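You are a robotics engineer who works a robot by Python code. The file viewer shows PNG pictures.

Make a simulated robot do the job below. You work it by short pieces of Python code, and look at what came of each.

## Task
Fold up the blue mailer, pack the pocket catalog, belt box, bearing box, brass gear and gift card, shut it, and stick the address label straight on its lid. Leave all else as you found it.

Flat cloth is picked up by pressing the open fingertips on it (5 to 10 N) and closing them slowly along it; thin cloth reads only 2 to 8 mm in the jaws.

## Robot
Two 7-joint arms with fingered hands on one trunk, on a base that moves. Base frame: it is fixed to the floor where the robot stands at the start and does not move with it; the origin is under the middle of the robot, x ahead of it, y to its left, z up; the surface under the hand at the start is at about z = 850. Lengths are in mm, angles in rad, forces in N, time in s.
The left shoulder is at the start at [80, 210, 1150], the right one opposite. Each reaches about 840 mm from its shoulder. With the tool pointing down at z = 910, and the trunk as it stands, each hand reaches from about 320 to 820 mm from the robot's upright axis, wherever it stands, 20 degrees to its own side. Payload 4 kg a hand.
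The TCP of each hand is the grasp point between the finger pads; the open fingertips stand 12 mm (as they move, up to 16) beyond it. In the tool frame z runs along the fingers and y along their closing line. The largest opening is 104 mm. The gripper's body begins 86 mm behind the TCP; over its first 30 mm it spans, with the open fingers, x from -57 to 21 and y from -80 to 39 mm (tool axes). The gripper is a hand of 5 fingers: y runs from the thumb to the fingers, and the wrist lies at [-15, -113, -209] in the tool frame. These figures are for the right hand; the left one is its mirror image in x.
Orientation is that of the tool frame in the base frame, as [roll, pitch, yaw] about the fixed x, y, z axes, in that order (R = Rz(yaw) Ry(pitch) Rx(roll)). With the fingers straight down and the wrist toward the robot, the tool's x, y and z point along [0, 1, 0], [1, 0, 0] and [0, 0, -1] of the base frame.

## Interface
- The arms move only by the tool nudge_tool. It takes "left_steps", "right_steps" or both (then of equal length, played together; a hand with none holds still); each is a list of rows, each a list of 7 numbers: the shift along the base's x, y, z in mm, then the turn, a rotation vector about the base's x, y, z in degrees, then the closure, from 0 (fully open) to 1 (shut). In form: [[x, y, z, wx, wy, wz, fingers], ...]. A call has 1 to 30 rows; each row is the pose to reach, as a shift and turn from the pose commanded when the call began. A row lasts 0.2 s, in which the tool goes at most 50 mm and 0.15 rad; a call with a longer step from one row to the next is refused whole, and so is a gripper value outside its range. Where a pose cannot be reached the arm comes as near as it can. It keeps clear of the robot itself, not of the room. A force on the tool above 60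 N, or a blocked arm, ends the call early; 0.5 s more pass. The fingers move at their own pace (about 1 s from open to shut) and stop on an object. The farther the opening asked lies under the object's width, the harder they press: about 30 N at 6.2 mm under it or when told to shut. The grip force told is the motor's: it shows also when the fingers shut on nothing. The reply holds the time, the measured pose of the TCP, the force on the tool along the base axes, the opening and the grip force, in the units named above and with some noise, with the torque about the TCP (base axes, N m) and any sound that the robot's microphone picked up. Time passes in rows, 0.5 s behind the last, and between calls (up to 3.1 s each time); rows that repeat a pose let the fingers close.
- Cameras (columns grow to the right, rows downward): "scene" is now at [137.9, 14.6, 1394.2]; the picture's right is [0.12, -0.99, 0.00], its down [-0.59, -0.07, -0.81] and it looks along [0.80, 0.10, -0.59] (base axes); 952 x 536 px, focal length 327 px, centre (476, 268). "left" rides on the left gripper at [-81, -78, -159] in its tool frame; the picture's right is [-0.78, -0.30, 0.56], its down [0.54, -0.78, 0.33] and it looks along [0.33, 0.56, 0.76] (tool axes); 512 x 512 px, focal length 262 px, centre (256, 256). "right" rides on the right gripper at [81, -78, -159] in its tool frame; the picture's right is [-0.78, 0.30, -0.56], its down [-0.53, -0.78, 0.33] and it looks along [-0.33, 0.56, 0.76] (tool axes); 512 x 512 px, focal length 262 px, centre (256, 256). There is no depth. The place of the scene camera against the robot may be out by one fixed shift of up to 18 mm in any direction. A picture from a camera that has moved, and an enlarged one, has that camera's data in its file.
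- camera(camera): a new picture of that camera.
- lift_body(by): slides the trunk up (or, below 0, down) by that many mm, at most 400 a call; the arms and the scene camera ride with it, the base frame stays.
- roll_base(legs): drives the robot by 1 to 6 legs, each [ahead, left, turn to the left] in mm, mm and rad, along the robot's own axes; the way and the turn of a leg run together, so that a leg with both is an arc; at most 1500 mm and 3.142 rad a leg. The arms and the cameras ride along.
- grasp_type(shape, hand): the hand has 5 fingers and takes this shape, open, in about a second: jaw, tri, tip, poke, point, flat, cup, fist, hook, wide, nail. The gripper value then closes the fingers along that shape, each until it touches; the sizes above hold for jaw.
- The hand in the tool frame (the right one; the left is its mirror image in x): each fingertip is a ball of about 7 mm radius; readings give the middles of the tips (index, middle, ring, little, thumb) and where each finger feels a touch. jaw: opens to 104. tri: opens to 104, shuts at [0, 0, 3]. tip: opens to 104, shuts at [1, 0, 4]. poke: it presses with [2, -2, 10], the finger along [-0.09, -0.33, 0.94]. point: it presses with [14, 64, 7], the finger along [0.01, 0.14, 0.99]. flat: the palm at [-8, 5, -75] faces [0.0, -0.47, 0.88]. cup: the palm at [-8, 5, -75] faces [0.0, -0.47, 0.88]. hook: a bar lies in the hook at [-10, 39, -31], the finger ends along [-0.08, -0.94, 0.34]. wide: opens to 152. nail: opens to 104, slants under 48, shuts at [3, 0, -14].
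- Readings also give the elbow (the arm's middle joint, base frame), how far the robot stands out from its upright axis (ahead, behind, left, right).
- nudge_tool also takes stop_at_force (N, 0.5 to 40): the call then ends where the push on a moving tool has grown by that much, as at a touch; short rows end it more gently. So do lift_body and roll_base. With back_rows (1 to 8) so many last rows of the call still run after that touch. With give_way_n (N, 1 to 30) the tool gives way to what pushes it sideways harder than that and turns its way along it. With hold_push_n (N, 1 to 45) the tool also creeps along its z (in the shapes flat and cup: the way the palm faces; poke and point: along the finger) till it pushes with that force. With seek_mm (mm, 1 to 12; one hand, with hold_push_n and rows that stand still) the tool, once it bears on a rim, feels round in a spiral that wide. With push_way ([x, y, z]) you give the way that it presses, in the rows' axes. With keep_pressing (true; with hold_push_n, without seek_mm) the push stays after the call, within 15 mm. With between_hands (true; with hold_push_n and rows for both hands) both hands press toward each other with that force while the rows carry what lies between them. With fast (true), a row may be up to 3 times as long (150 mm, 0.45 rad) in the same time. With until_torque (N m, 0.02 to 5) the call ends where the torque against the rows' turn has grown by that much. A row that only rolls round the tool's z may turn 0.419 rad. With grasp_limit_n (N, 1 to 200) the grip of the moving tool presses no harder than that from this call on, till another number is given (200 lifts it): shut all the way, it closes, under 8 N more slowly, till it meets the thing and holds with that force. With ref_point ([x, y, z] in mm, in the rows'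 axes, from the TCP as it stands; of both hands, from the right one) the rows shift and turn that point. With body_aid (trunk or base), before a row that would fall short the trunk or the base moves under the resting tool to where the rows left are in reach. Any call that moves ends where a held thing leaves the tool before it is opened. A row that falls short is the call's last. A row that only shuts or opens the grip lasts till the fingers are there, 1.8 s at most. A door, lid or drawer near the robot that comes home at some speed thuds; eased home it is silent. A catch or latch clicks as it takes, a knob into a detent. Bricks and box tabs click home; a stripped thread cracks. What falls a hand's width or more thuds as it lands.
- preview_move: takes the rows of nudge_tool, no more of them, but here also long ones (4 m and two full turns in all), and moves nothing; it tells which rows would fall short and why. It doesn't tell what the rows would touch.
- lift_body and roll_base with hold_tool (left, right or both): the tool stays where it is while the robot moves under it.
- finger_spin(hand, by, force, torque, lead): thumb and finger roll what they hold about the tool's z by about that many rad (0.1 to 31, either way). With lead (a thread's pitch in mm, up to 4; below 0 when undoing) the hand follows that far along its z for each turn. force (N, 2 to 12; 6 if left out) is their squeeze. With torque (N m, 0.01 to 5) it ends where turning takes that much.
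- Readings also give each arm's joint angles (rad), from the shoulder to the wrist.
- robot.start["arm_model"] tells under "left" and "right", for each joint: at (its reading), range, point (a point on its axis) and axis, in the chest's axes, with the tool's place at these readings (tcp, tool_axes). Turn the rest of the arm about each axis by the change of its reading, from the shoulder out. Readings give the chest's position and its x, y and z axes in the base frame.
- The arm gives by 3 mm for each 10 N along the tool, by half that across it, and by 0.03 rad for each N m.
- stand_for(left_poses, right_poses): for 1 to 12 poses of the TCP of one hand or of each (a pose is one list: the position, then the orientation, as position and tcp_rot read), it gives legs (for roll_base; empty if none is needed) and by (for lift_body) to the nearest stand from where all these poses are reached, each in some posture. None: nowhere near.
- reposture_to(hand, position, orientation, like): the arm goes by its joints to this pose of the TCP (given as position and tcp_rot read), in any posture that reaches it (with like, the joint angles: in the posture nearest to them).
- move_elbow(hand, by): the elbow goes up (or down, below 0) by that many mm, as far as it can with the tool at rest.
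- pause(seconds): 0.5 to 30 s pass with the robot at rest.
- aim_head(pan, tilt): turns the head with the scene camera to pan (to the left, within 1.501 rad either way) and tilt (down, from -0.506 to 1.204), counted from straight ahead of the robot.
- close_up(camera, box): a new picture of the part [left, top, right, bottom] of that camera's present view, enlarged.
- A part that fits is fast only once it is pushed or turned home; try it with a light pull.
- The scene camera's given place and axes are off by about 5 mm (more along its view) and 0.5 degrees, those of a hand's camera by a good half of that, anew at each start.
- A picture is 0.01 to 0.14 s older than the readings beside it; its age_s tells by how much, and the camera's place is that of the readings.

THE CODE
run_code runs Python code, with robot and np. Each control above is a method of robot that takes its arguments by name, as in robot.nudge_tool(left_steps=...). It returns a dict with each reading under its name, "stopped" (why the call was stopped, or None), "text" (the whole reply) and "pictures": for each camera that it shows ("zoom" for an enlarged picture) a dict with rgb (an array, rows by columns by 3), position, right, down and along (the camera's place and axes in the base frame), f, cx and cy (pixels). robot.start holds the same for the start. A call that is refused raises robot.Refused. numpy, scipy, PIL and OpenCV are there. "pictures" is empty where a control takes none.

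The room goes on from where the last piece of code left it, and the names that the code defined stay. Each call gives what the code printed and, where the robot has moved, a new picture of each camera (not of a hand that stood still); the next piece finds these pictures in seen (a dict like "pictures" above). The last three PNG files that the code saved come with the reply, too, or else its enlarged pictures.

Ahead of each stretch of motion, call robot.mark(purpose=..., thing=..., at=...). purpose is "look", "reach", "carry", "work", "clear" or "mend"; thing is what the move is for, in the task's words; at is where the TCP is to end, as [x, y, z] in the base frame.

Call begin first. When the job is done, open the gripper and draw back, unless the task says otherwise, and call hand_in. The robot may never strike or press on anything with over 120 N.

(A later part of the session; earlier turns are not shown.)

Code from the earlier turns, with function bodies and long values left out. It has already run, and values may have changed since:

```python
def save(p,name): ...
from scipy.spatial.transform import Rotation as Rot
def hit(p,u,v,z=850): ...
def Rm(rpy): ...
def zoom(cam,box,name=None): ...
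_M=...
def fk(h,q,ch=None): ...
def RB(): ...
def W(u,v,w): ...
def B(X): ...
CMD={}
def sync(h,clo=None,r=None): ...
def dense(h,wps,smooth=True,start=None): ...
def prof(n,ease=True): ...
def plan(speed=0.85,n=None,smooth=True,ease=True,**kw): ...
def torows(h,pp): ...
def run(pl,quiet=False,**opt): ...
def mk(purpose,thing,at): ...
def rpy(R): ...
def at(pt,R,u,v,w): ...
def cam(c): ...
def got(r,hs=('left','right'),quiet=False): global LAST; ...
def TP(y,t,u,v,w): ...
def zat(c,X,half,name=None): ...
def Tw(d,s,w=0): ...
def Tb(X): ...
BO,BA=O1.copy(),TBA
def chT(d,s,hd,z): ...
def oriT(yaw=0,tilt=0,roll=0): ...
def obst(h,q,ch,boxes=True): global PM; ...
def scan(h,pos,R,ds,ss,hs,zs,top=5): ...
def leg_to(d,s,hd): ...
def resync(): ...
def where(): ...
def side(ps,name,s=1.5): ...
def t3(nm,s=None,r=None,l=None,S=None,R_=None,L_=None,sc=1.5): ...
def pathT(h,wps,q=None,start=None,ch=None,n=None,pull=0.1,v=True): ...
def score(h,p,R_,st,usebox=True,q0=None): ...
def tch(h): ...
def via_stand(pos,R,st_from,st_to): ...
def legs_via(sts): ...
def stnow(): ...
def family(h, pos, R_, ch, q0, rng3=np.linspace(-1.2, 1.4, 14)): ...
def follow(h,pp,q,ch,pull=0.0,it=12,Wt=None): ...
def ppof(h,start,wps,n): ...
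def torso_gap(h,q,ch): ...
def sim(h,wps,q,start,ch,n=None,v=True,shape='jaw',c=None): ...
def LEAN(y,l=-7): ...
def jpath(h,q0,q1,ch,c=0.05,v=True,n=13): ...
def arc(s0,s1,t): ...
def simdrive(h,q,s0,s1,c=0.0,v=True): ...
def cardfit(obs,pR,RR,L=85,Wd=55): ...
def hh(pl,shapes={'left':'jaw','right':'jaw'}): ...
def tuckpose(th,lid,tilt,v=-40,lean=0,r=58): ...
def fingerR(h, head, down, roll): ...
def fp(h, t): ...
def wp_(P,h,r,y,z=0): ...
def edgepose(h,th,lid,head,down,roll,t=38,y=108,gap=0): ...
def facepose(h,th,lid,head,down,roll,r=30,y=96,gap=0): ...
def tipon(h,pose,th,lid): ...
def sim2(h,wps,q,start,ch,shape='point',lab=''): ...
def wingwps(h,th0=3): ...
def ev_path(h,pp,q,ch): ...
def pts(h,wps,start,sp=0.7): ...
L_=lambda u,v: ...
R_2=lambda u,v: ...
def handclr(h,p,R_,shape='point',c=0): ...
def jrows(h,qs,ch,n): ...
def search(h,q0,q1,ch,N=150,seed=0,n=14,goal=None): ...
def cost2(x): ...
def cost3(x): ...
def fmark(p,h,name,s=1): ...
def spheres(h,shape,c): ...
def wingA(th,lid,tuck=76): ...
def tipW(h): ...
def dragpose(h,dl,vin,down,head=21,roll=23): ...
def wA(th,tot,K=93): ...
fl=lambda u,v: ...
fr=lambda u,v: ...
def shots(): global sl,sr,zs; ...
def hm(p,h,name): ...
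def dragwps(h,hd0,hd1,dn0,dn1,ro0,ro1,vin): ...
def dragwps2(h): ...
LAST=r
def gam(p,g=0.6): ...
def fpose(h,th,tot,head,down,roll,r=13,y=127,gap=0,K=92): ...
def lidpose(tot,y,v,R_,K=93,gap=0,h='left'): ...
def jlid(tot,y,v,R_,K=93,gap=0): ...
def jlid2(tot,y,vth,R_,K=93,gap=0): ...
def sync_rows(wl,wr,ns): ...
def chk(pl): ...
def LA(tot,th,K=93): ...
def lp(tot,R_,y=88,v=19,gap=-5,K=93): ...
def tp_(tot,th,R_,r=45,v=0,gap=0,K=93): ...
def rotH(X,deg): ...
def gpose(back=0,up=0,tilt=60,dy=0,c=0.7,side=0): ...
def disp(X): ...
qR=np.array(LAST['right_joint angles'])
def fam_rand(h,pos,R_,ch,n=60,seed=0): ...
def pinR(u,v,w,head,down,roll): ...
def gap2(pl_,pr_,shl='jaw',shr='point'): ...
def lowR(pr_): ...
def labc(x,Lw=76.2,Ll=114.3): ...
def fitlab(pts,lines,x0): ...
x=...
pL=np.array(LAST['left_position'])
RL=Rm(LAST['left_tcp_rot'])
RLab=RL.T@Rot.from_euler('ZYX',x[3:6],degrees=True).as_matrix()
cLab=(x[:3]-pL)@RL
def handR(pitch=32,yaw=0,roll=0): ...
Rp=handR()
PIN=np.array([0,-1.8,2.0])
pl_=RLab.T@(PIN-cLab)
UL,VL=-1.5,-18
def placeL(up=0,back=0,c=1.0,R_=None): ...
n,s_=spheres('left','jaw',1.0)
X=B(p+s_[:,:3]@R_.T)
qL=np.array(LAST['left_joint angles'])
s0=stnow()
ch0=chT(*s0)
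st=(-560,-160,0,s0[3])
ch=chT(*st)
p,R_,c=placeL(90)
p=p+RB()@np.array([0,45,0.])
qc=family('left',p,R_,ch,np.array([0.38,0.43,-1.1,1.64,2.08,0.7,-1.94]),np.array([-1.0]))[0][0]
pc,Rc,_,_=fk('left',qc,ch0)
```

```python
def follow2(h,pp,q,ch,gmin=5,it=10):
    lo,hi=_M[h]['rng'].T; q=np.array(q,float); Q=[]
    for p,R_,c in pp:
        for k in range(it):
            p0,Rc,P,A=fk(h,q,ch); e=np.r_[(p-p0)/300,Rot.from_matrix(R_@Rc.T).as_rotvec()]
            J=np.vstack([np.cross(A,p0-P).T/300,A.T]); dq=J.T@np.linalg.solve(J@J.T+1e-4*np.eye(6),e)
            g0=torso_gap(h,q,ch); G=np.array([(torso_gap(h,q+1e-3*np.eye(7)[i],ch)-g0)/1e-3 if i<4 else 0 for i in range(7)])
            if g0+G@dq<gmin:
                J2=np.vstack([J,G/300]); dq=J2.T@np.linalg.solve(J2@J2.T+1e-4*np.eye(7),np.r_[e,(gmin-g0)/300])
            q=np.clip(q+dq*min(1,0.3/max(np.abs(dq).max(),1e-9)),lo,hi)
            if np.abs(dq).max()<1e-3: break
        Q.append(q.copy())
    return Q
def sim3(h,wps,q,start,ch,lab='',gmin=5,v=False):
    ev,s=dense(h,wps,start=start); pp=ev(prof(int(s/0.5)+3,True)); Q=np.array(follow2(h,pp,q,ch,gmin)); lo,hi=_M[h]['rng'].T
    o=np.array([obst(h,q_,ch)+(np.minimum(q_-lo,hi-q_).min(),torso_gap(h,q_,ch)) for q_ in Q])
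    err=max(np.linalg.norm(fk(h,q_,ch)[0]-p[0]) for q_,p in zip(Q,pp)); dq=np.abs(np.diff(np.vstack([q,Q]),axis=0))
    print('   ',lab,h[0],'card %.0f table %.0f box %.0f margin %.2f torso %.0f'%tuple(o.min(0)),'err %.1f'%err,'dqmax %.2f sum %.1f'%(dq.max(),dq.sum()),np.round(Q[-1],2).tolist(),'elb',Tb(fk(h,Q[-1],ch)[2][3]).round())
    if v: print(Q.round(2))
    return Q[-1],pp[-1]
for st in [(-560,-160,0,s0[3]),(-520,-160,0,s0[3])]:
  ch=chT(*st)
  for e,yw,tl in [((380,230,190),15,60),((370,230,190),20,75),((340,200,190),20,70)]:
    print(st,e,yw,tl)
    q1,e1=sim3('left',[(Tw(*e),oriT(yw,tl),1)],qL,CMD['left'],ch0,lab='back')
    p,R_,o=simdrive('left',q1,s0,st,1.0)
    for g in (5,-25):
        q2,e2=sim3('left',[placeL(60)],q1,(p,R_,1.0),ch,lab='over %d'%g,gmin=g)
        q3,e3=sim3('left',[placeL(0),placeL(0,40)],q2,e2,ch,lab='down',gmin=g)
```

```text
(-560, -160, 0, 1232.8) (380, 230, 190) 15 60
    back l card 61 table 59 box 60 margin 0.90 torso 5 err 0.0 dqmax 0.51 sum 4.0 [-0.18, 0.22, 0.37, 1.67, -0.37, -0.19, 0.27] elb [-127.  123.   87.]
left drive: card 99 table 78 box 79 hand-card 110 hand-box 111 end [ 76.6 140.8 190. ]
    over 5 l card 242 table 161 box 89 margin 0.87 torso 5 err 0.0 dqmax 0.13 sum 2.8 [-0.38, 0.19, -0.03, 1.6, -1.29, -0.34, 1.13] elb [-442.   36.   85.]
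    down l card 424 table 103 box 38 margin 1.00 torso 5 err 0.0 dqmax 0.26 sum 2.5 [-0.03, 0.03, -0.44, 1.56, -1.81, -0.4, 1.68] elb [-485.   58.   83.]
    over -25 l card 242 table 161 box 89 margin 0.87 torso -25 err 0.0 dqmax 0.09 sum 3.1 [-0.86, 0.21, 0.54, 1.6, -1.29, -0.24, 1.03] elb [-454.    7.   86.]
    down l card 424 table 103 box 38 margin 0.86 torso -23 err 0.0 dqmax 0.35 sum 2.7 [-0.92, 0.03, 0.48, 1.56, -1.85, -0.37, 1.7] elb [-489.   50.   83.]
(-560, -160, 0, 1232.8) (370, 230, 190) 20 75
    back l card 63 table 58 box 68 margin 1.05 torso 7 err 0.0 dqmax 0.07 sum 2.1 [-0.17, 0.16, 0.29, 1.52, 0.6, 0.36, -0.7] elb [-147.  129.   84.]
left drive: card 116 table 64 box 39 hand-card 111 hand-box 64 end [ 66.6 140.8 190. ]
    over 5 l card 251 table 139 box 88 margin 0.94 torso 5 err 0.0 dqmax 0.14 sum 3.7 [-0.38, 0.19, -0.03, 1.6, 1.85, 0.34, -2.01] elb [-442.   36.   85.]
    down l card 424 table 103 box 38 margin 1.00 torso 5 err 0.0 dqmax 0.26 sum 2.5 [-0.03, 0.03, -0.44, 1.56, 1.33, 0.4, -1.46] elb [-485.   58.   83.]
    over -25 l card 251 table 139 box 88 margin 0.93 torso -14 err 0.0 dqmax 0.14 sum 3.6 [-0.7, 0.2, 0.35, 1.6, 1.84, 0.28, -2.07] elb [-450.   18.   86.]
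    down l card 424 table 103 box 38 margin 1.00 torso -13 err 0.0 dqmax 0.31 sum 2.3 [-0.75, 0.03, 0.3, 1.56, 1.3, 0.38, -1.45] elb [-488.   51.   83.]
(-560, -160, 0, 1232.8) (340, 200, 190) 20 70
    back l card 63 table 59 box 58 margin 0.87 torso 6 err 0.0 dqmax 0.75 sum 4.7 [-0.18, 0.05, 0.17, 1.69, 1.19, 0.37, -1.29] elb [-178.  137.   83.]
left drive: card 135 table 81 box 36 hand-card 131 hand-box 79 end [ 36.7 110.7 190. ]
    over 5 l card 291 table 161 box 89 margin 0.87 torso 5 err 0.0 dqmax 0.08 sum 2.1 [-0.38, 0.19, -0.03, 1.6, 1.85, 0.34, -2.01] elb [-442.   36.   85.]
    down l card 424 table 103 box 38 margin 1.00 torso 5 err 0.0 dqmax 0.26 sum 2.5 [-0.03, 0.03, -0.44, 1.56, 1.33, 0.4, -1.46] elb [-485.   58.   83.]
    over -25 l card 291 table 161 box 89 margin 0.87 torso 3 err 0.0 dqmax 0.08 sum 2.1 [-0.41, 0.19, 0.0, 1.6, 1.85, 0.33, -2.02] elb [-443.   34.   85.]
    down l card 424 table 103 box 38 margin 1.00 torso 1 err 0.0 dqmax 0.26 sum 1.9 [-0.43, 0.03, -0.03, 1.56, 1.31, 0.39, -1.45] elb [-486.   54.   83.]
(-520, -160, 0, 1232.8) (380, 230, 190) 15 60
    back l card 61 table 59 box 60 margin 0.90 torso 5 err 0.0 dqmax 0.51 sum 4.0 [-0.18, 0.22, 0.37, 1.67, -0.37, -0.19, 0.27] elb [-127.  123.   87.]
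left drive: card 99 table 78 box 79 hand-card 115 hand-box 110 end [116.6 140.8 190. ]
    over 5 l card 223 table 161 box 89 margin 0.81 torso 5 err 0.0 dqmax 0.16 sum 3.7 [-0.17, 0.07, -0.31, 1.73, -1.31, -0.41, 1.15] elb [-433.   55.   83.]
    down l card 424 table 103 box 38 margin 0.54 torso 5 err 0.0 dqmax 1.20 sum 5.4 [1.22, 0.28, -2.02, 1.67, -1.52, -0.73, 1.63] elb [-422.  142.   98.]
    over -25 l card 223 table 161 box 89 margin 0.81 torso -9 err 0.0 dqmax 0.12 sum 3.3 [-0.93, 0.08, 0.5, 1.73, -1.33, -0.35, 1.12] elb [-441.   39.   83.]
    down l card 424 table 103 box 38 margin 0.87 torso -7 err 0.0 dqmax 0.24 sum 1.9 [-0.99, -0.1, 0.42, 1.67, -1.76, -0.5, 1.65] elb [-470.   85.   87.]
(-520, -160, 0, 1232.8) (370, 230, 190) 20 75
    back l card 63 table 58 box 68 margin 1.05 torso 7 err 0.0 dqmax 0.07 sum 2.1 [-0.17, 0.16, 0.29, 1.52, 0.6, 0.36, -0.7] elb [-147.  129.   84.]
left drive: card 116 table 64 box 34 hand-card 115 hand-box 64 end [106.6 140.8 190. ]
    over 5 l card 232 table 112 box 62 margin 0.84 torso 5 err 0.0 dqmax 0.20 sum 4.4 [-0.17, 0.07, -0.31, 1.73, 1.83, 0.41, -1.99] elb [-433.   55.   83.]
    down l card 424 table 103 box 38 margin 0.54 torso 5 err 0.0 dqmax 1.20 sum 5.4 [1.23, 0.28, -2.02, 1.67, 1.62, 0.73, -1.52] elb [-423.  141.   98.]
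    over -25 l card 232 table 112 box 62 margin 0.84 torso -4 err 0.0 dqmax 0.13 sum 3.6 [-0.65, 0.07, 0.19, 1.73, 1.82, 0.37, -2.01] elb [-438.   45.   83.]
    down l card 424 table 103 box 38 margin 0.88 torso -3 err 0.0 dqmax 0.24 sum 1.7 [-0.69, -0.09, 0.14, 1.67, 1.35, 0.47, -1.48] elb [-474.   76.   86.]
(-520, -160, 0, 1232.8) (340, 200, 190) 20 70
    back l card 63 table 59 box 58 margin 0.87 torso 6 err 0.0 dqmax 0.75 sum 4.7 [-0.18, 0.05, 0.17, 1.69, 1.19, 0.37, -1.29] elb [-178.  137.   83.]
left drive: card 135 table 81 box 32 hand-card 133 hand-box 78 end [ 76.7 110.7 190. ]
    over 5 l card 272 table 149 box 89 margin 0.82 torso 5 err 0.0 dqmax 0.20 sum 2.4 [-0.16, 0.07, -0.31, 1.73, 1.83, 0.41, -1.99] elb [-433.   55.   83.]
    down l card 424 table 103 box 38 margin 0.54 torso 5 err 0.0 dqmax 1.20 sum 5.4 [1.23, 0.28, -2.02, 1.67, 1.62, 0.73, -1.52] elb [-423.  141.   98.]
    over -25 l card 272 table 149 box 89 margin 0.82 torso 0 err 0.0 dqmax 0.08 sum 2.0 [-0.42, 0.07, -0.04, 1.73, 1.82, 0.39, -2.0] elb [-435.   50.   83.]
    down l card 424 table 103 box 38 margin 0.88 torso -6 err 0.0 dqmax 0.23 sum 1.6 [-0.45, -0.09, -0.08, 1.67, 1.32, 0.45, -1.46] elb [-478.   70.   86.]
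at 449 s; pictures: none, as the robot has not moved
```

```python
for st in [(-580,-170,0,s0[3]),(-570,-170,-6,s0[3])]:
  ch=chT(*st)
  for e,yw,tl in [((350,220,195),20,74),((335,215,195),18,74),((350,200,190),24,74)]:
    print(st,e,yw,tl)
    q1,e1=sim3('left',[(Tw(440,275,182),oriT(17,70),1),(Tw(*e),oriT(yw,tl),1)],qL,CMD['left'],ch0,lab='back',gmin=-99)
    p,R_,o=simdrive('left',q1,s0,st,1.0)
    q2,e2=sim3('left',[placeL(65)],q1,(p,R_,1.0),ch,lab='over',gmin=-99)
    q3,e3=sim3('left',[placeL(0),placeL(0,40)],q2,e2,ch,lab='down',gmin=-99)
  p,R_,o=simdrive('right',qR,s0,st,0.0)
  q1,e1=sim2('right',[pinR(50,-18,149,40,65,0),pinR(50,-18,89,40,65,0)],qR,(p,R_,0),ch,lab='pin')
```

```text
(-580, -170, 0, 1232.8) (350, 220, 195) 20 74
    back l card 62 table 57 box 71 margin 0.95 torso 10 err 0.0 dqmax 0.11 sum 3.0 [-0.16, 0.09, 0.23, 1.62, 0.82, 0.35, -0.91] elb [-167.  134.   83.]
left drive: card 120 table 73 box 39 hand-card 115 hand-box 72 end [ 26.6 120.7 195. ]
    over l card 289 table 165 box 93 margin 0.86 torso -7 err 0.0 dqmax 0.14 sum 3.2 [-0.5, 0.24, 0.18, 1.56, 1.95, 0.26, -2.14] elb [-452.   10.   88.]
    down l card 424 table 102 box 36 margin 1.01 torso -9 err 0.0 dqmax 0.32 sum 2.8 [-0.55, 0.08, 0.16, 1.52, 1.25, 0.32, -1.4] elb [-495.   34.   83.]
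(-580, -170, 0, 1232.8) (335, 215, 195) 18 74
    back l card 62 table 57 box 68 margin 0.89 torso 14 err 0.0 dqmax 0.09 sum 2.8 [-0.08, 0.03, 0.15, 1.68, 0.77, 0.33, -0.84] elb [-184.  137.   83.]
left drive: card 116 table 76 box 46 hand-card 115 hand-box 72 end [ 11.6 115.7 195. ]
    over l card 299 table 166 box 93 margin 0.89 torso 2 err 0.0 dqmax 0.14 sum 3.3 [-0.39, 0.24, 0.04, 1.56, 1.94, 0.28, -2.11] elb [-448.   19.   87.]
    down l card 424 table 102 box 36 margin 1.04 torso 0 err 0.0 dqmax 0.28 sum 2.5 [-0.41, 0.08, 0.01, 1.52, 1.27, 0.33, -1.41] elb [-494.   38.   83.]
(-580, -170, 0, 1232.8) (350, 200, 190) 24 74
    back l card 62 table 56 box 37 margin 0.98 torso 2 err 0.0 dqmax 0.13 sum 3.8 [-0.38, 0.11, 0.35, 1.59, 0.97, 0.5, -1.12] elb [-164.  128.   83.]
left drive: card 145 table 70 box 9 hand-card 137 hand-box 66 end [ 26.7 100.7 190. ]
    over l card 307 table 156 box 93 margin 0.82 torso -15 err 0.0 dqmax 0.17 sum 2.9 [-0.6, 0.25, 0.3, 1.56, 1.96, 0.23, -2.18] elb [-454.    3.   88.]
    down l card 424 table 102 box 36 margin 0.98 torso -17 err 0.0 dqmax 0.35 sum 3.1 [-0.66, 0.08, 0.28, 1.52, 1.23, 0.31, -1.39] elb [-496.   32.   83.]
right drive: card 597 table 220 box 154 hand-card 545 hand-box 92 end [-151.  -347.4  178.6]
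    pin r card 492 table 128 box 49 margin 0.41 torso 90 err 0.0 dqmax 0.17 sum 5.0 [0.18, 1.46, -1.89, 0.9, 1.5, -0.43, 0.16] elb [-207. -455.  358.]
(-570, -170, -6, 1232.8) (350, 220, 195) 20 74
    back l card 62 table 57 box 71 margin 0.95 torso 10 err 0.0 dqmax 0.11 sum 3.0 [-0.16, 0.09, 0.23, 1.62, 0.82, 0.35, -0.91] elb [-167.  134.   83.]
left drive: card 120 table 73 box 21 hand-card 126 hand-box 71 end [ 63.7  55.7 195. ]
    over l card 317 table 153 box 93 margin 0.84 torso 4 err 0.0 dqmax 0.20 sum 3.0 [-0.43, 0.14, 0.2, 1.68, 1.98, 0.28, -2.17] elb [-449.   15.   84.]
    down l card 424 table 102 box 36 margin 0.92 torso 5 err 0.0 dqmax 0.29 sum 2.5 [-0.49, -0.03, 0.18, 1.62, 1.28, 0.35, -1.41] elb [-492.   43.   84.]
(-570, -170, -6, 1232.8) (335, 215, 195) 18 74
    back l card 62 table 57 box 68 margin 0.89 torso 14 err 0.0 dqmax 0.09 sum 2.8 [-0.08, 0.03, 0.15, 1.68, 0.77, 0.33, -0.84] elb [-184.  137.   83.]
left drive: card 116 table 76 box 28 hand-card 121 hand-box 71 end [ 48.3  52.3 195. ]
    over l card 324 table 164 box 93 margin 0.86 torso 10 err 0.0 dqmax 0.20 sum 3.1 [-0.31, 0.13, 0.05, 1.68, 1.97, 0.29, -2.14] elb [-447.   20.   83.]
    down l card 424 table 102 box 36 margin 0.92 torso 8 err 0.0 dqmax 0.28 sum 2.3 [-0.35, -0.03, 0.04, 1.62, 1.27, 0.34, -1.4] elb [-492.   42.   84.]
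(-570, -170, -6, 1232.8) (350, 200, 190) 24 74
    back l card 62 table 56 box 37 margin 0.98 torso 2 err 0.0 dqmax 0.13 sum 3.8 [-0.38, 0.11, 0.35, 1.59, 0.97, 0.5, -1.12] elb [-164.  128.   83.]
left drive: card 145 table 70 box -4 hand-card 145 hand-box 54 end [ 61.6  35.8 190. ]
    over l card 338 table 147 box 93 margin 0.81 torso -0 err 0.0 dqmax 0.20 sum 2.7 [-0.54, 0.14, 0.32, 1.68, 1.99, 0.26, -2.19] elb [-450.   10.   84.]
    down l card 424 table 102 box 36 margin 0.92 torso 1 err 0.0 dqmax 0.31 sum 2.7 [-0.62, -0.03, 0.3, 1.62, 1.29, 0.35, -1.41] elb [-491.   44.   84.]
right drive: card 597 table 220 box 154 hand-card 545 hand-box 92 end [-161.9 -391.3  178.6]
    pin r card 492 table 128 box 49 margin 0.40 torso 79 err 0.0 dqmax 0.17 sum 5.5 [0.04, 1.4, -1.76, 0.8, 1.48, -0.48, 0.05] elb [-219. -451.  338.]
at 449 s; pictures: none, as the robot has not moved
```

```python
wp=[(Tw(440,275,184),oriT(17,70),1),(Tw(338,212,200),oriT(18,74),1)]
pl=plan(left=wp,speed=0.6); chk(pl); print(robot.preview_move(left_steps=torows('left',pl['left']))['text'][:200])
mk('carry','address label',wp[-1][0]); r=run(pl)
qL=np.array(LAST['left_joint angles']); s0=stnow(); st=(-570,-170,-3,s0[3]); ch=chT(*st)
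p,R_,o=simdrive('left',qL,s0,st,1.0); simdrive('right',np.array(LAST['right_joint angles']),s0,st,0.0)
q2,e2=sim3('left',[placeL(65)],qL,(p,R_,1.0),ch,lab='over',gmin=-99)
q3,e3=sim3('left',[placeL(0),placeL(0,40)],q2,e2,ch,lab='down',gmin=-99)
print(legs_via([st[:3]]))
```

```text
left margin 0.90 [-0.16, 0.06, 0.22, 1.66, 0.8, 0.32, -0.88] torso 11 err 0.0 maxrot 0.080 maxstep 34 card 63 table 58
every row is in reach
left fingertips at the last pose, as now bent (base frame): [[932.0, -120.0, 1051.0], [923.0, -106.0, 1051.0], [913.0, -93.0, 1049.0], [896.0, -84.0, 1054.0], [925.0, -117.0, 104
t 451.0 stopped:  {}
L [232.1 305.9 198.4] yaw 19 roll -0 tilt 73 F [ 0.3 -0.2  0.4] gap 0.2 grip 9.9 elb [-287.2  220.3   81.6] q [-0.17, 0.06, 0.24, 1.67, 0.82, 0.31, -0.9]
R [  71.  -156.7  176.7] yaw 44 roll -3 tilt 24 F [-0.9 -0.4  0. ] gap 96.1 grip 0.1 elb [-246.6 -483.9  461.3] q [1.42, 1.81, -2.0, 2.18, 0.98, -0.03, 0.49]
  touch left [[236.9, 302.2, 195.3], [229.9, 315.9, 195.0], [221.2, 329.8, 194.4], None, [232.6, 307.1, 195.0]]
left drive: card 120 table 77 box 36 hand-card 124 hand-box 79 end [ 44.4  81.  200.9]
right drive: card 597 table 219 box 153 hand-card 546 hand-box 91 end [-149.8 -370.3  177.3]
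    over l card 307 table 166 box 93 margin 0.84 torso 0 err 0.0 dqmax 0.17 sum 3.0 [-0.45, 0.18, 0.16, 1.64, 1.97, 0.28, -2.16] elb [-448.   16.   84.]
    down l card 424 table 102 box 36 margin 0.96 torso 0 err 0.0 dqmax 0.29 sum 2.5 [-0.51, 0.01, 0.15, 1.59, 1.28, 0.34, -1.42] elb [-492.   41.   82.]
[[-310.0, -108.9, -0.0504]]
at 451 s; pictures: scene, left
```

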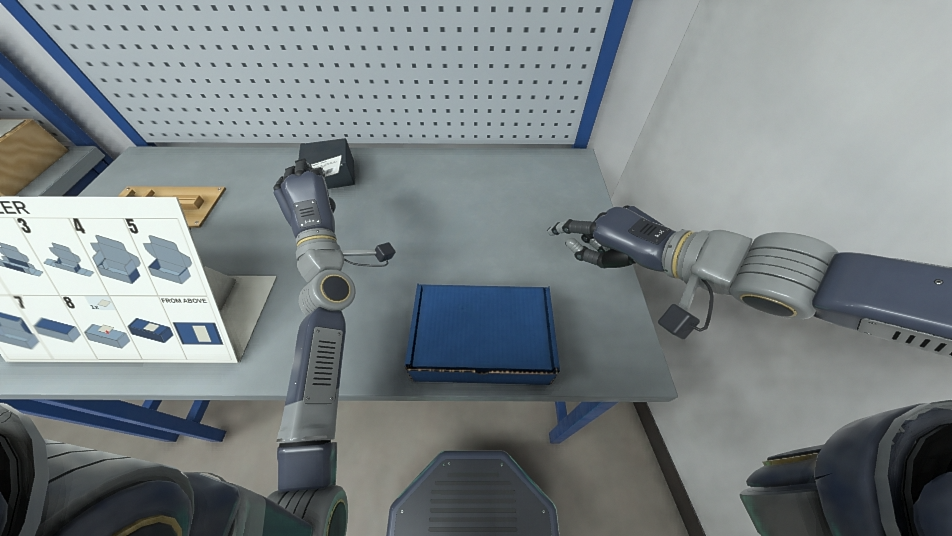

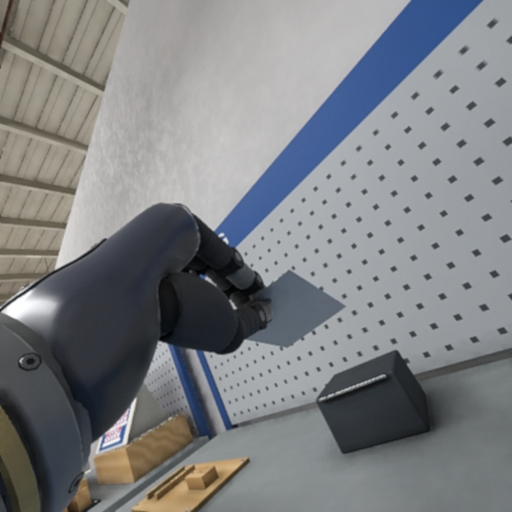

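```python
mk('carry','address label',p)
r=got(robot.roll_base(legs=legs_via([st[:3]]))); resync(); print(stnow(),CMD['left'][2],CMD['right'][2])
ps=cam('scene'); save(ps,'sc.png')
zs=zat('scene',W(0,0,82),45,'zs.png')
```

```text
t 453.3 stopped:  {}
L [-54.7 168.7 196.8] yaw 16 roll -0 tilt 73 F [ 0.1  0.4 -0.8] gap 0.2 grip 10.1 elb [-579.6  108.2   80.4] q [-0.17, 0.07, 0.23, 1.66, 0.82, 0.31, -0.89]
R [-242.9 -284.   175.6] yaw 40 roll -3 tilt 24 F [0.3 0.4 0.7] gap 96.1 grip 0.1 elb [-577.8 -594.8  462.7] q [1.42, 1.81, -2.0, 2.18, 0.98, -0.03, 0.49]
  touch left [[-50.7, 163.1, 193.7], [-56.4, 179.2, 192.3], [-63.1, 194.4, 193.1], None, [-53.5, 170.0, 191.9]]
(np.float64(-566.5), np.float64(-167.0), np.float64(-3.265859432245692), 1233.3) 1.0 0.0
at 453 s; pictures: scene, right, left, sc.png, zs.png
```

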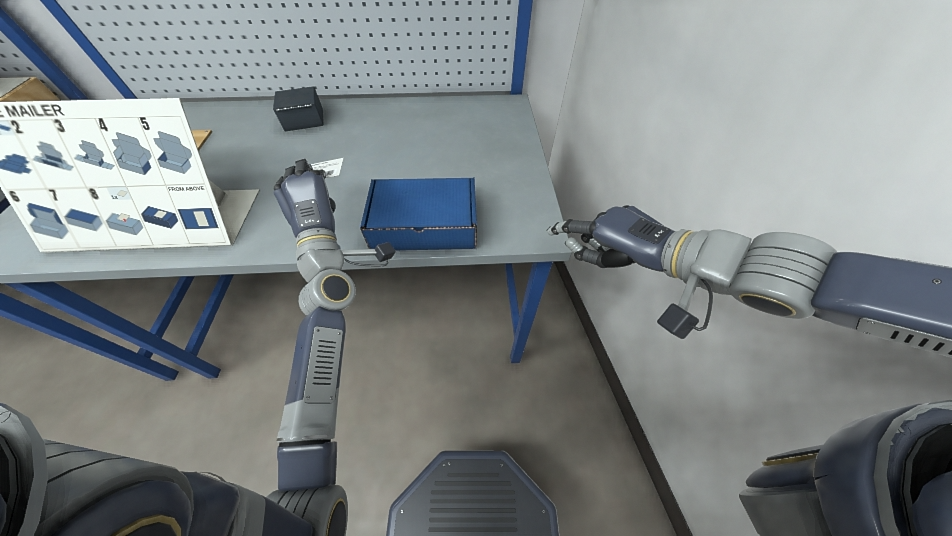

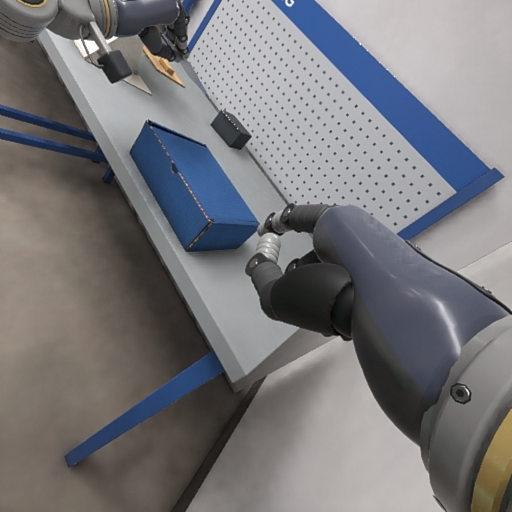

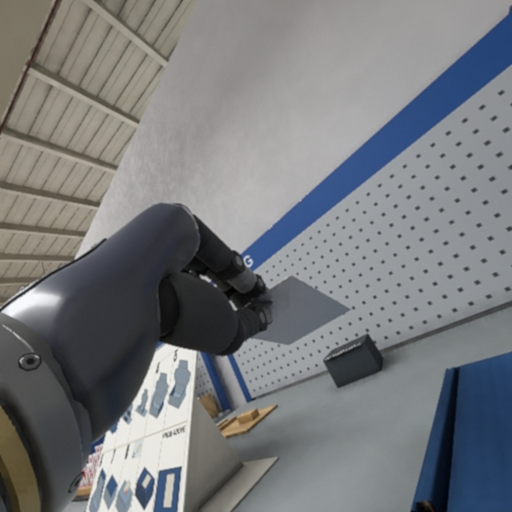

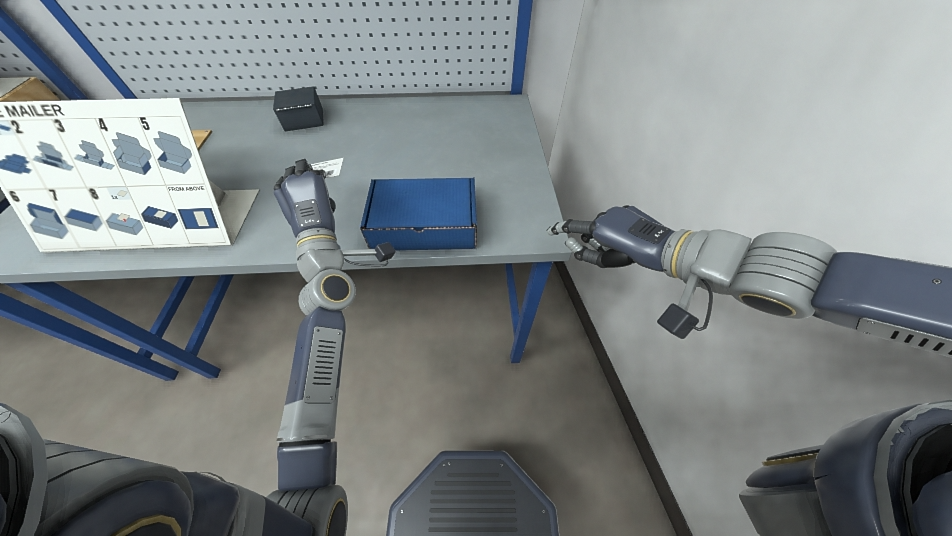

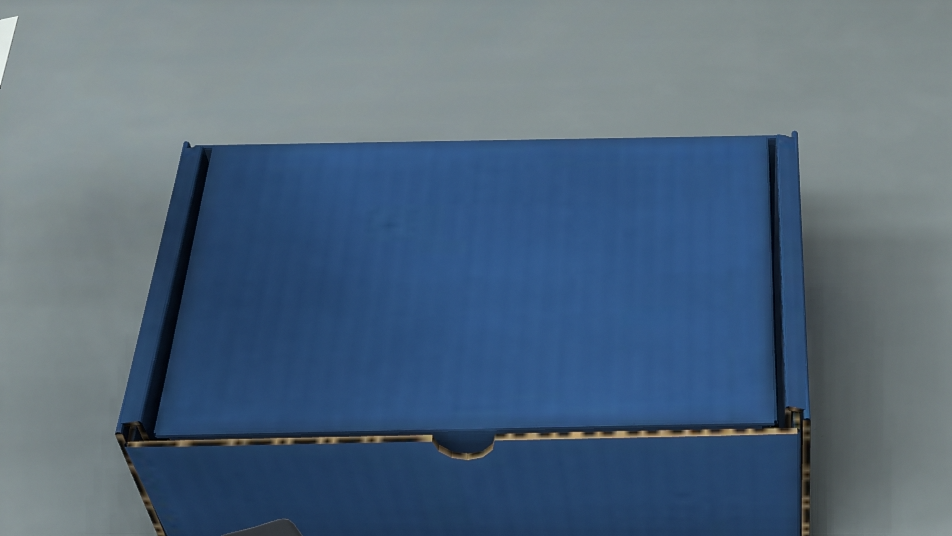

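```python
zbox=zs
for u,v,w in [(209,150,82),(768,139,82),(775,425,80),(156,434,80)]: print(B(hit(zbox,u,v,850+w)).round(1))
zl=zoom('left',[225,245,355,375],'zl.png'); zr=zoom('right',[135,0,215,80],'zr.png')
zs=zoom('scene',[295,148,355,182],'zs.png')
```

```text
[ 72.3 110.3  82. ]
[  74.3 -110.    82. ]
[ -78.4 -108.7   80. ]
[-77.3 108.   80. ]
at 453 s; pictures: zl.png, zr.png, zs.png
```

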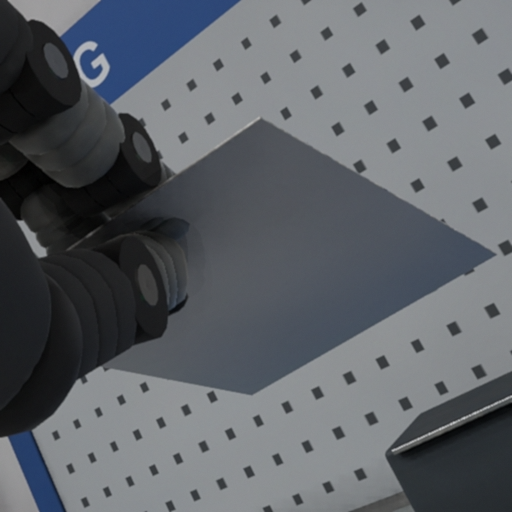

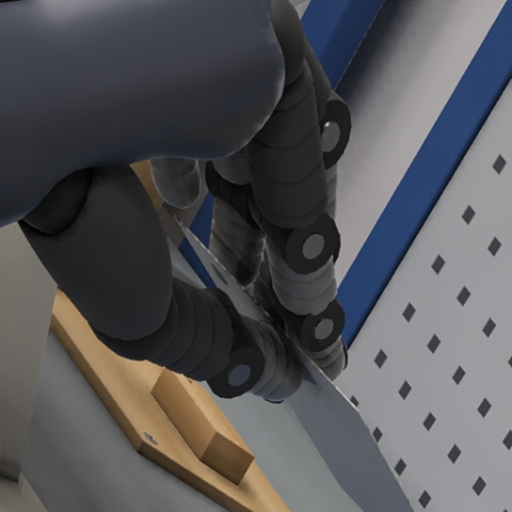

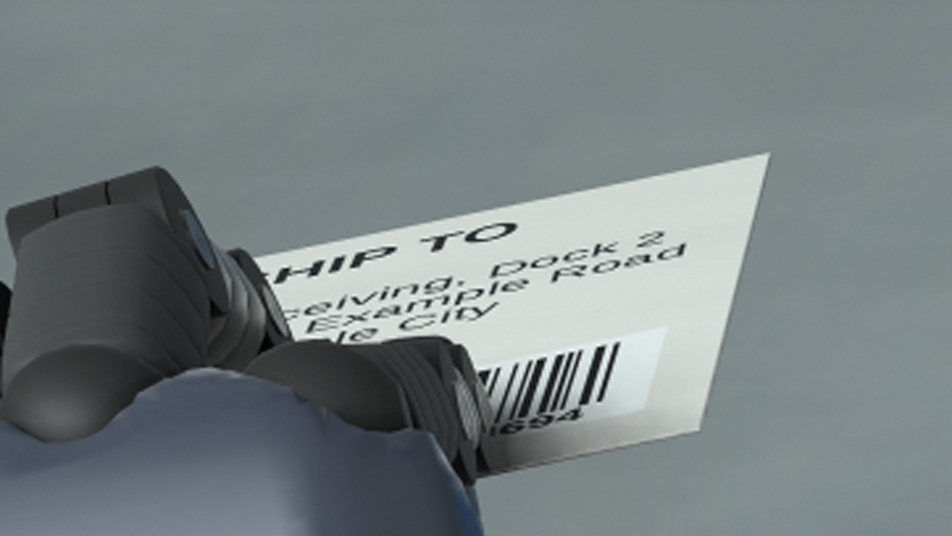

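```python
pL=np.array(LAST['left_position']);RL=Rm(LAST['left_tcp_rot'])
x0=np.r_[pL+RL@cLab,Rot.from_matrix(RL@RLab).as_euler('ZYX',degrees=True)]
x,f=fitlab([(zl,0,260,118,1),(zl,1,498,255,1),(zl,2,253,395,1),(zr,0,355,408,.2),(zr,3,169,212,.2),(zs,0,700,431,.3),(zs,1,770,153,.3)],[(zl,0,3,70,246,1),(zl,2,3,103,368,1),(zs,1,2,262,254,.3)],x0)
print(x0,x,f.round(1)); LT=(labc(x)-pL)@RL; print('tool',LT.round(1))
RLab=RL.T@Rot.from_euler('ZYX',x[3:6],degrees=True).as_matrix(); cLab=(x[:3]-pL)@RL
print(np.array(LAST['left_fingertips']))
Tp=(np.array([t for t in LAST['left_touch'] if t is not None])) if False else None
print(LAST['left_touch'])
```

```text
[ 698.8 -272.9 1031.8   22.4   18.6   -7.7] [ 699.3 -276.  1029.4   20.7   19.3   -2.6] [-0.  -0.1  0.2 -0.1 -0.2  0.2 -0.2 -0.1 -0.2 -0.3 -0.2 -0.  -0.1  0.   0.3 -0.2 -0.1]
tool [[-35.5  -1.1 -14.2]
 [-40.7  -6.4  99.9]
 [ 35.4  -8.5 103.2]
 [ 40.6  -3.2 -10.8]]
[[ -6.1   1.4   4.6]
 [ 10.    3.5   3. ]
 [ 27.    2.   -0.2]
 [ 43.2   1.5 -12. ]
 [  1.1  -9.4   1.4]]
[[-6.4, -2.3, 3.1], [10.6, -3.9, 2.4], [27.1, -3.7, 0.0], None, [1.0, -4.2, 2.9]]
at 453 s; pictures: none, as the robot has not moved
```

```python
PIN=np.array([1.0,-4.0,2.7]); pl_=RLab.T@(PIN-cLab); print('pinch in label',pl_)
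UL=-2.0; WF=82.3
def placeA(al,up=0,back=0,c=1.0,R_=None):
    R_=Rp if R_ is None else R_; Lp=57.15-pl_[0]; a=np.radians(al)
    return at(PIN,R_,UL+57.15-Lp*np.cos(a)-back,VL+pl_[1],WF+Lp*np.sin(a)+up),R_,c
Rp=handR(30); print(np.degrees(np.arccos(-Rp[2,2])))
Lo=placeA(30,25); Ro=pinR(48,-50,150,40,65,0)
print(B(Lo[0]),B(Ro[0]))
pl=plan(left=[Lo],right=[Ro],speed=0.7); chk(pl); print(len(pl['left']),hh(pl,{'left':'jaw','right':'point'}))
print([round(B(p+R_@(cLab+RLab@[57,0,0]))[2]) for p,R_,c in pl['left']]); print([lowR(x)[0] for x in pl['right']][::2])
print(robot.preview_move(left_steps=torows('left',pl['left']),right_steps=torows('right',pl['right']))['text'][:200])
```

```text
pinch in label [-41.8  -0.8  -1.1]
62.746511644683785
[-31.1 -20.  161.5] [   9.5 -100.   139.1]
left margin 0.92 [-0.49, 0.21, 0.18, 1.54, 1.51, 0.36, -1.66] torso -5 err 0.0 maxrot 0.037 maxstep 23 card 304 table 153
right margin 0.41 [0.24, 1.59, -1.85, 1.02, 1.59, -0.51, 0.11] torso 94 err 0.0 maxrot 0.027 maxstep 37 card 528 table 189
10 [230. 199. 167. 143. 126. 110.  90.  73.  52.  42.]
[158, 153, 147, 141, 134, 128, 122, 116, 111, 108]
[('itip', 190), ('itip', 180), ('itip', 168), ('itip', 156), ('itip', 145)]
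every row is in reach
left fingertips at the last pose, as now bent (base frame): [[712.0, -481.0, 1011.0], [710.0, -464.0, 1014.0], [704.0, -449.0, 1015.0], [691.0, -435.0, 1022.0], [705.0, -474.0, 1
at 453 s; pictures: scene
```

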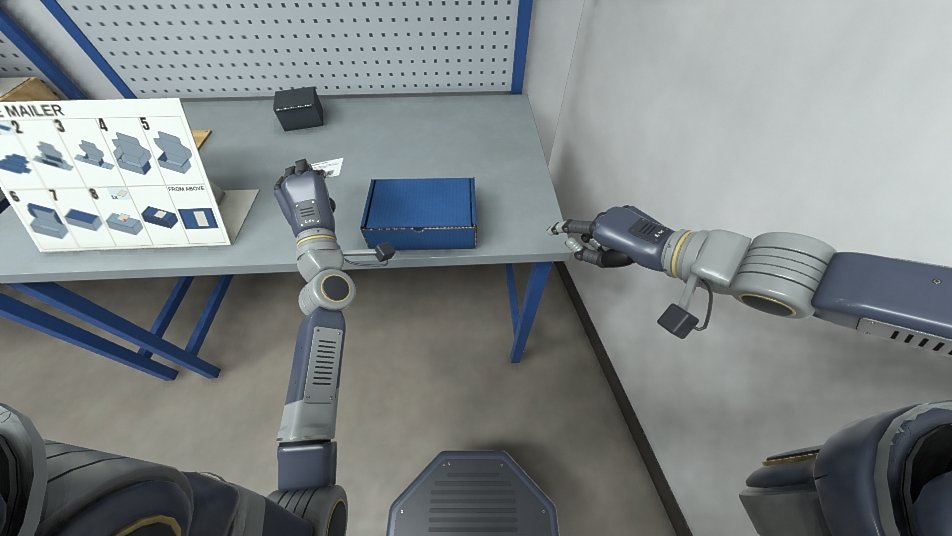

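```python
Ro=pinR(45,-85,135,40,65,0)
pl=plan(left=[Lo],right=[Ro],speed=0.7); chk(pl); print([lowR(x)[:2] for x in pl['right']][-3:])
mk('carry','address label',Lo[0]); r=run(pl)
zl=zoom('left',[225,245,385,405],'zl.png'); zr=zat('right',W(0,-18,125),90,'zr.png')
zs=zat('scene',W(0,0,100),45,'zs.png')
```

```text
left margin 0.92 [-0.49, 0.21, 0.18, 1.54, 1.51, 0.36, -1.66] torso -5 err 0.0 maxrot 0.042 maxstep 26 card 304 table 153
right margin 0.41 [0.31, 1.61, -1.93, 1.06, 1.7, -0.44, 0.02] torso 99 err 0.0 maxrot 0.031 maxstep 40 card 562 table 174
[[('itip', 138), ('tIP', 150)], [('itip', 131), ('tIP', 144)], [('itip', 128), ('tIP', 141)]]
t 456.1 stopped:  {}
L [-34.6 -17.9 161.6] yaw 1 roll 3 tilt 63 F [-0.  -0.1 -0.8] gap 0.2 grip 9.9 elb [-548.6   90.1   81.7] q [-0.49, 0.19, 0.16, 1.57, 1.53, 0.37, -1.67]
R [   5.8 -135.   123.8] yaw 39 roll -4 tilt 11 F [-1.1 -0.2  0. ] gap 96.1 grip 0.1 elb [-320.9 -428.   399.5] q [0.33, 1.61, -1.93, 1.09, 1.68, -0.43, 0.05]
  touch left [[-33.0, -23.0, 158.1], [-34.6, -7.0, 157.6], [-37.3, 9.2, 157.7], None, [-33.6, -17.7, 156.6]]
  !! left off by [-3.5  2.1  0.1]
at 456 s; pictures: scene, right, left, zl.png, zr.png, zs.png
```

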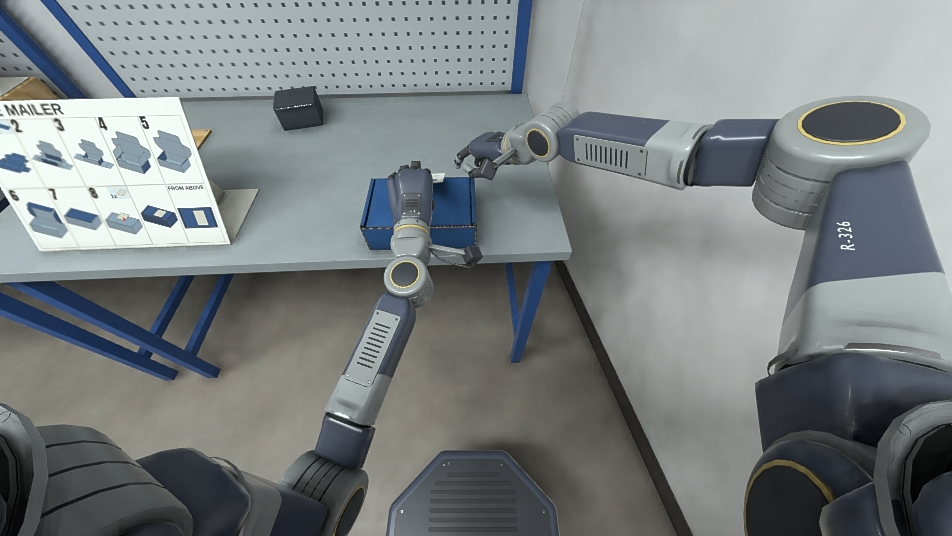

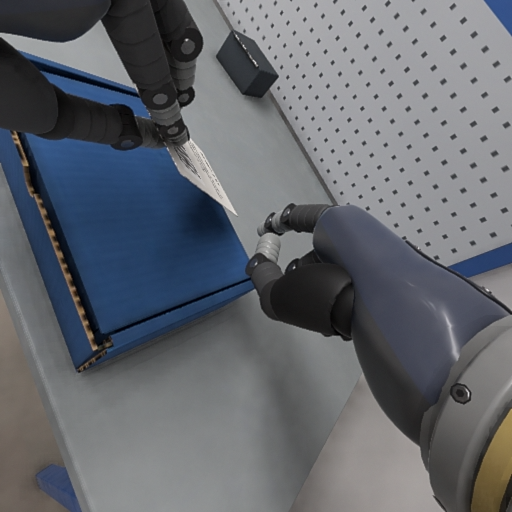

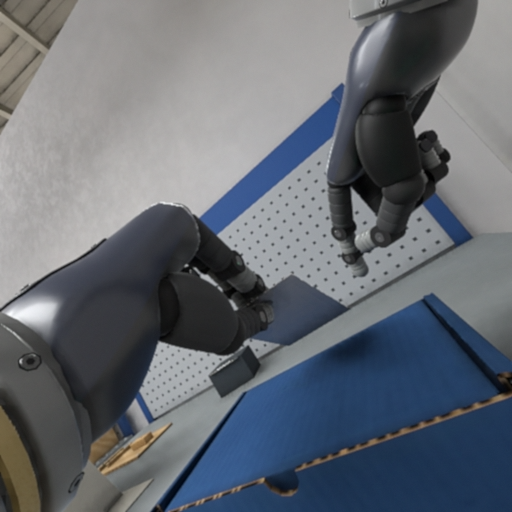

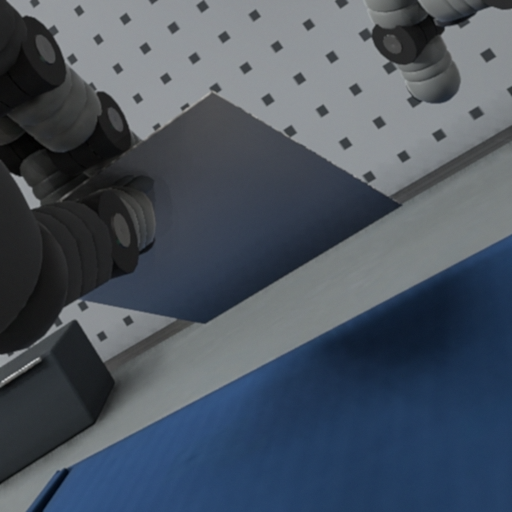

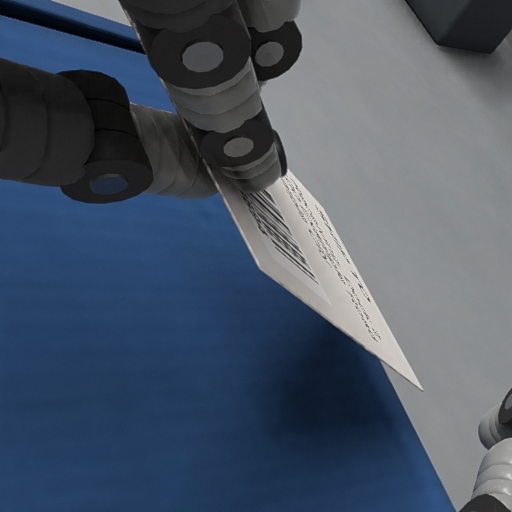

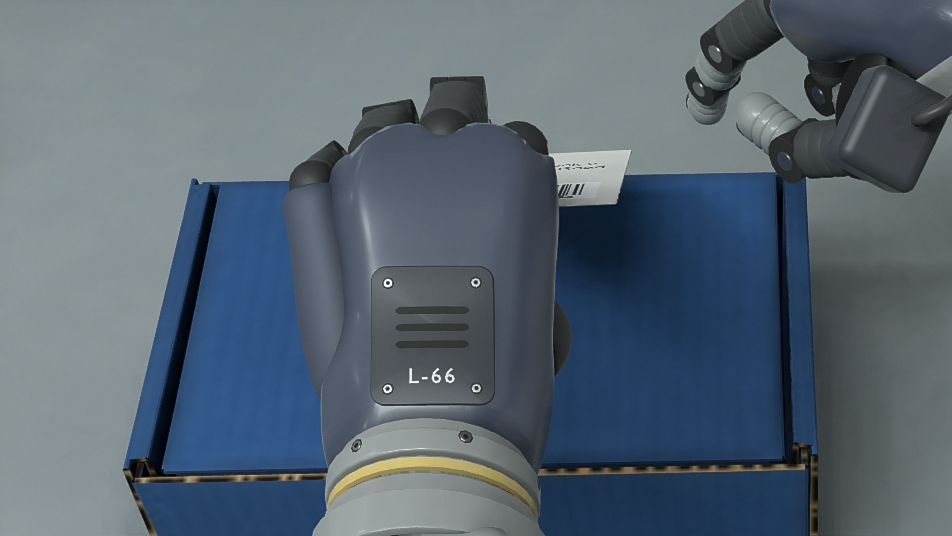

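```python
pL=np.array(LAST['left_position']);RL=Rm(LAST['left_tcp_rot'])
print('cam pos now vs reading',(np.array(zl['position'])-pL)@RL)
x0=np.r_[pL+RL@cLab,Rot.from_matrix(RL@RLab).as_euler('ZYX',degrees=True)]
x,f=fitlab([(zl,0,211,93,1),(zl,1,402,205,1),(zl,2,205,323,1),(zr,0,260,268,.6),(zr,1,424,392,.6),(zs,0,617,204,.3),(zs,1,631,150,.3)],[(zl,0,3,62,194,1),(zl,2,3,84,299,1),(zr,1,2,287,172,.6),(zr,0,3,207,170,.6)],x0)
print(x0,x,f.round(1)); LT=(labc(x)-pL)@RL; print('tool',LT.round(1)); print(B(labc(x)).round(1),'yaw in box',x[3]-np.degrees(BA))
x1,f1=fitlab([(zl,0,211,93,1),(zl,1,402,205,1),(zl,2,205,323,1)],[(zl,0,3,62,194,1),(zl,2,3,84,299,1)],x0); print('left only',x1[3]-np.degrees(BA),x1[4:],B(x1[:3]))
for u,v,w in [(216,185,82),(776,175,82),(784,461,80),(162,470,80)]: print(B(hit(zs,u,v,850+w)).round(1))
sl=cam('left'); sr=cam('right')
za=zoom('left',[140,280,372,512],'za.png'); zb=zoom('left',[280,240,512,472],'zb.png'); zc=zoom('right',[0,120,270,390],'zc.png')
```

```text
cam pos now vs reading [ -80.8  -77.8 -159.8]
[ 743.1 -467.6  987.1    7.6   29.7   -0. ] [ 744.8 -467.8  988.     8.3   30.1   -1.6] [ 0.8 -1.3  0.4 -0.3  0.5  0.6 -0.9 -1.2 -1.2 -1.2 -0.2 -0.3 -0.2  0.1  0.7  0.1 -1.8  0.3]
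tool [[-36.6   2.1 -12.8]
 [-40.6  -4.  101.3]
 [ 35.5  -8.6 103.7]
 [ 39.4  -2.5 -10.3]]
[[-44.1 -55.  167.6]
 [ 54.8 -54.  110.3]
 [ 53.   22.1 108.4]
 [-45.9  21.1 165.8]] yaw in box 0.5776195871439409
left only 0.07631097316089441 [30.  -0.8] [  4.  -15.7 138.3]
[ 73.4 110.8  82. ]
[  74.8 -110.1   82. ]
[ -78.5 -109.2   80. ]
[-77.3 108.6  80. ]
at 456 s; pictures: za.png, zb.png, zc.png
```

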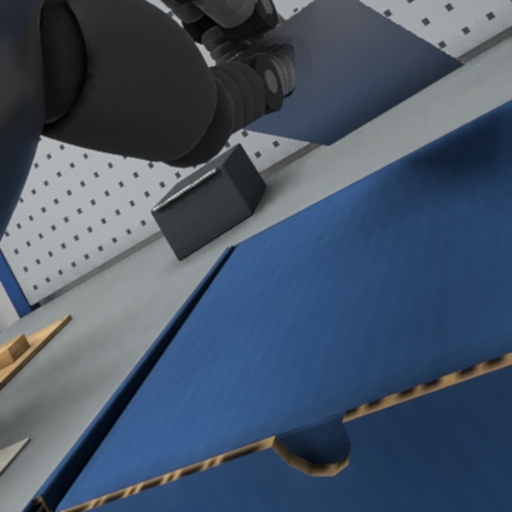

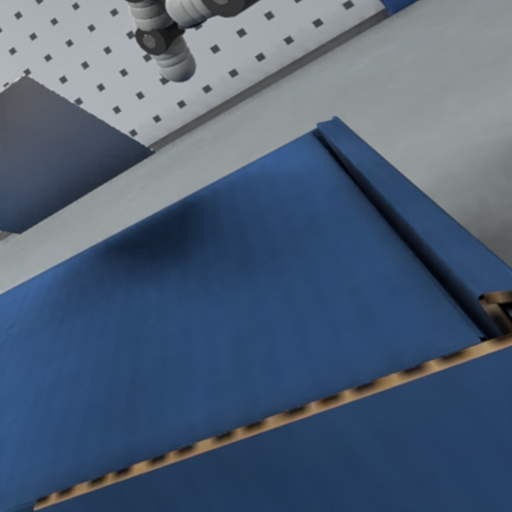

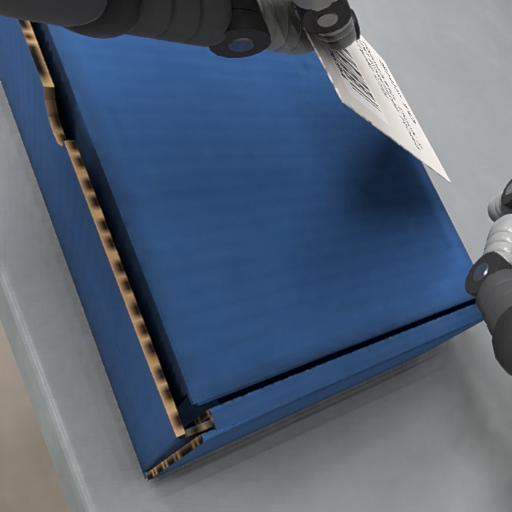

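```python
for p_,pts_ in ((zb,[(318,135,82),(483,340,80)]),(zc,[(472,299,82),(192,404,80)]),(za,[(234,249,82),(57,509,80)])): print([B(hit(p_,u,v,850+w)).round(1).tolist() for u,v,w in pts_])
RLab=RL.T@Rot.from_euler('ZYX',[x[3]-0.25,x[4],x[5]+0.4],degrees=True).as_matrix(); cLab=(x[:3]-pL)@RL; pl_=RLab.T@(PIN-cLab); print(pl_)
Rp=handR(30); print(np.degrees(Rot.from_matrix(Rp@RL.T).as_rotvec()))
sync('left',1.0)
wp=[placeA(30,0),placeA(25),placeA(20),placeA(15)]
print([B(w[0]).round(1).tolist() for w in wp])
pl=plan(left=wp,n=14); chk(pl); print(robot.preview_move(left_steps=torows('left',pl['left']))['text'][:100])
mk('carry','address label',wp[-1][0]); r=run(pl,stop_at_force=4)
zl=zoom('left',[225,215,385,375],'zl.png'); zr=zat('right',W(-10,-18,95),100,'zr.png')
zs=zat('scene',W(0,0,100),45,'zs.png')
```

```text
[[65.7, -110.4, 82.0], [-81.2, -107.4, 80.0]]
[[62.0, -110.8, 82.0], [-76.5, -108.7, 80.0]]
[[73.4, 116.5, 82.0], [-77.5, 109.5, 80.0]]
[-42.7   0.1  -3. ]
[ 1.   0.  -0.9]
[[-31.9, -19.2, 137.0], [-35.9, -19.2, 129.2], [-39.3, -19.2, 121.2], [-41.9, -19.2, 112.9]]
left margin 1.02 [-0.42, 0.15, 0.08, 1.45, 1.14, 0.4, -1.25] torso -3 err 0.0 maxrot 0.004 maxstep 4 card 426 table 109
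every row is in reach
left fingertips at the last pose, as now bent (base frame): [[705.0, -483.0, 9
t 459.2 stopped:  {}
L [-40.7 -19.  112.7] yaw 0 roll 4 tilt 63 F [0.3 0.3 0.4] gap 0.2 grip 10.5 elb [-560.5  105.2   83.5] q [-0.42, 0.14, 0.09, 1.46, 1.16, 0.4, -1.27]
R [   5.6 -134.9  123.9] yaw 39 roll -4 tilt 11 F [-0.5  0.3  0.2] gap 96.1 grip 0.1 elb [-320.9 -428.   399.5] q [0.33, 1.61, -1.93, 1.09, 1.68, -0.43, 0.05]
  touch left [[-37.7, -24.0, 108.0], [-40.2, -8.5, 107.3], [-43.7, 9.2, 108.3], None, [-40.7, -18.8, 107.9]]
at 459 s; pictures: scene, left, zl.png, zr.png, zs.png
```

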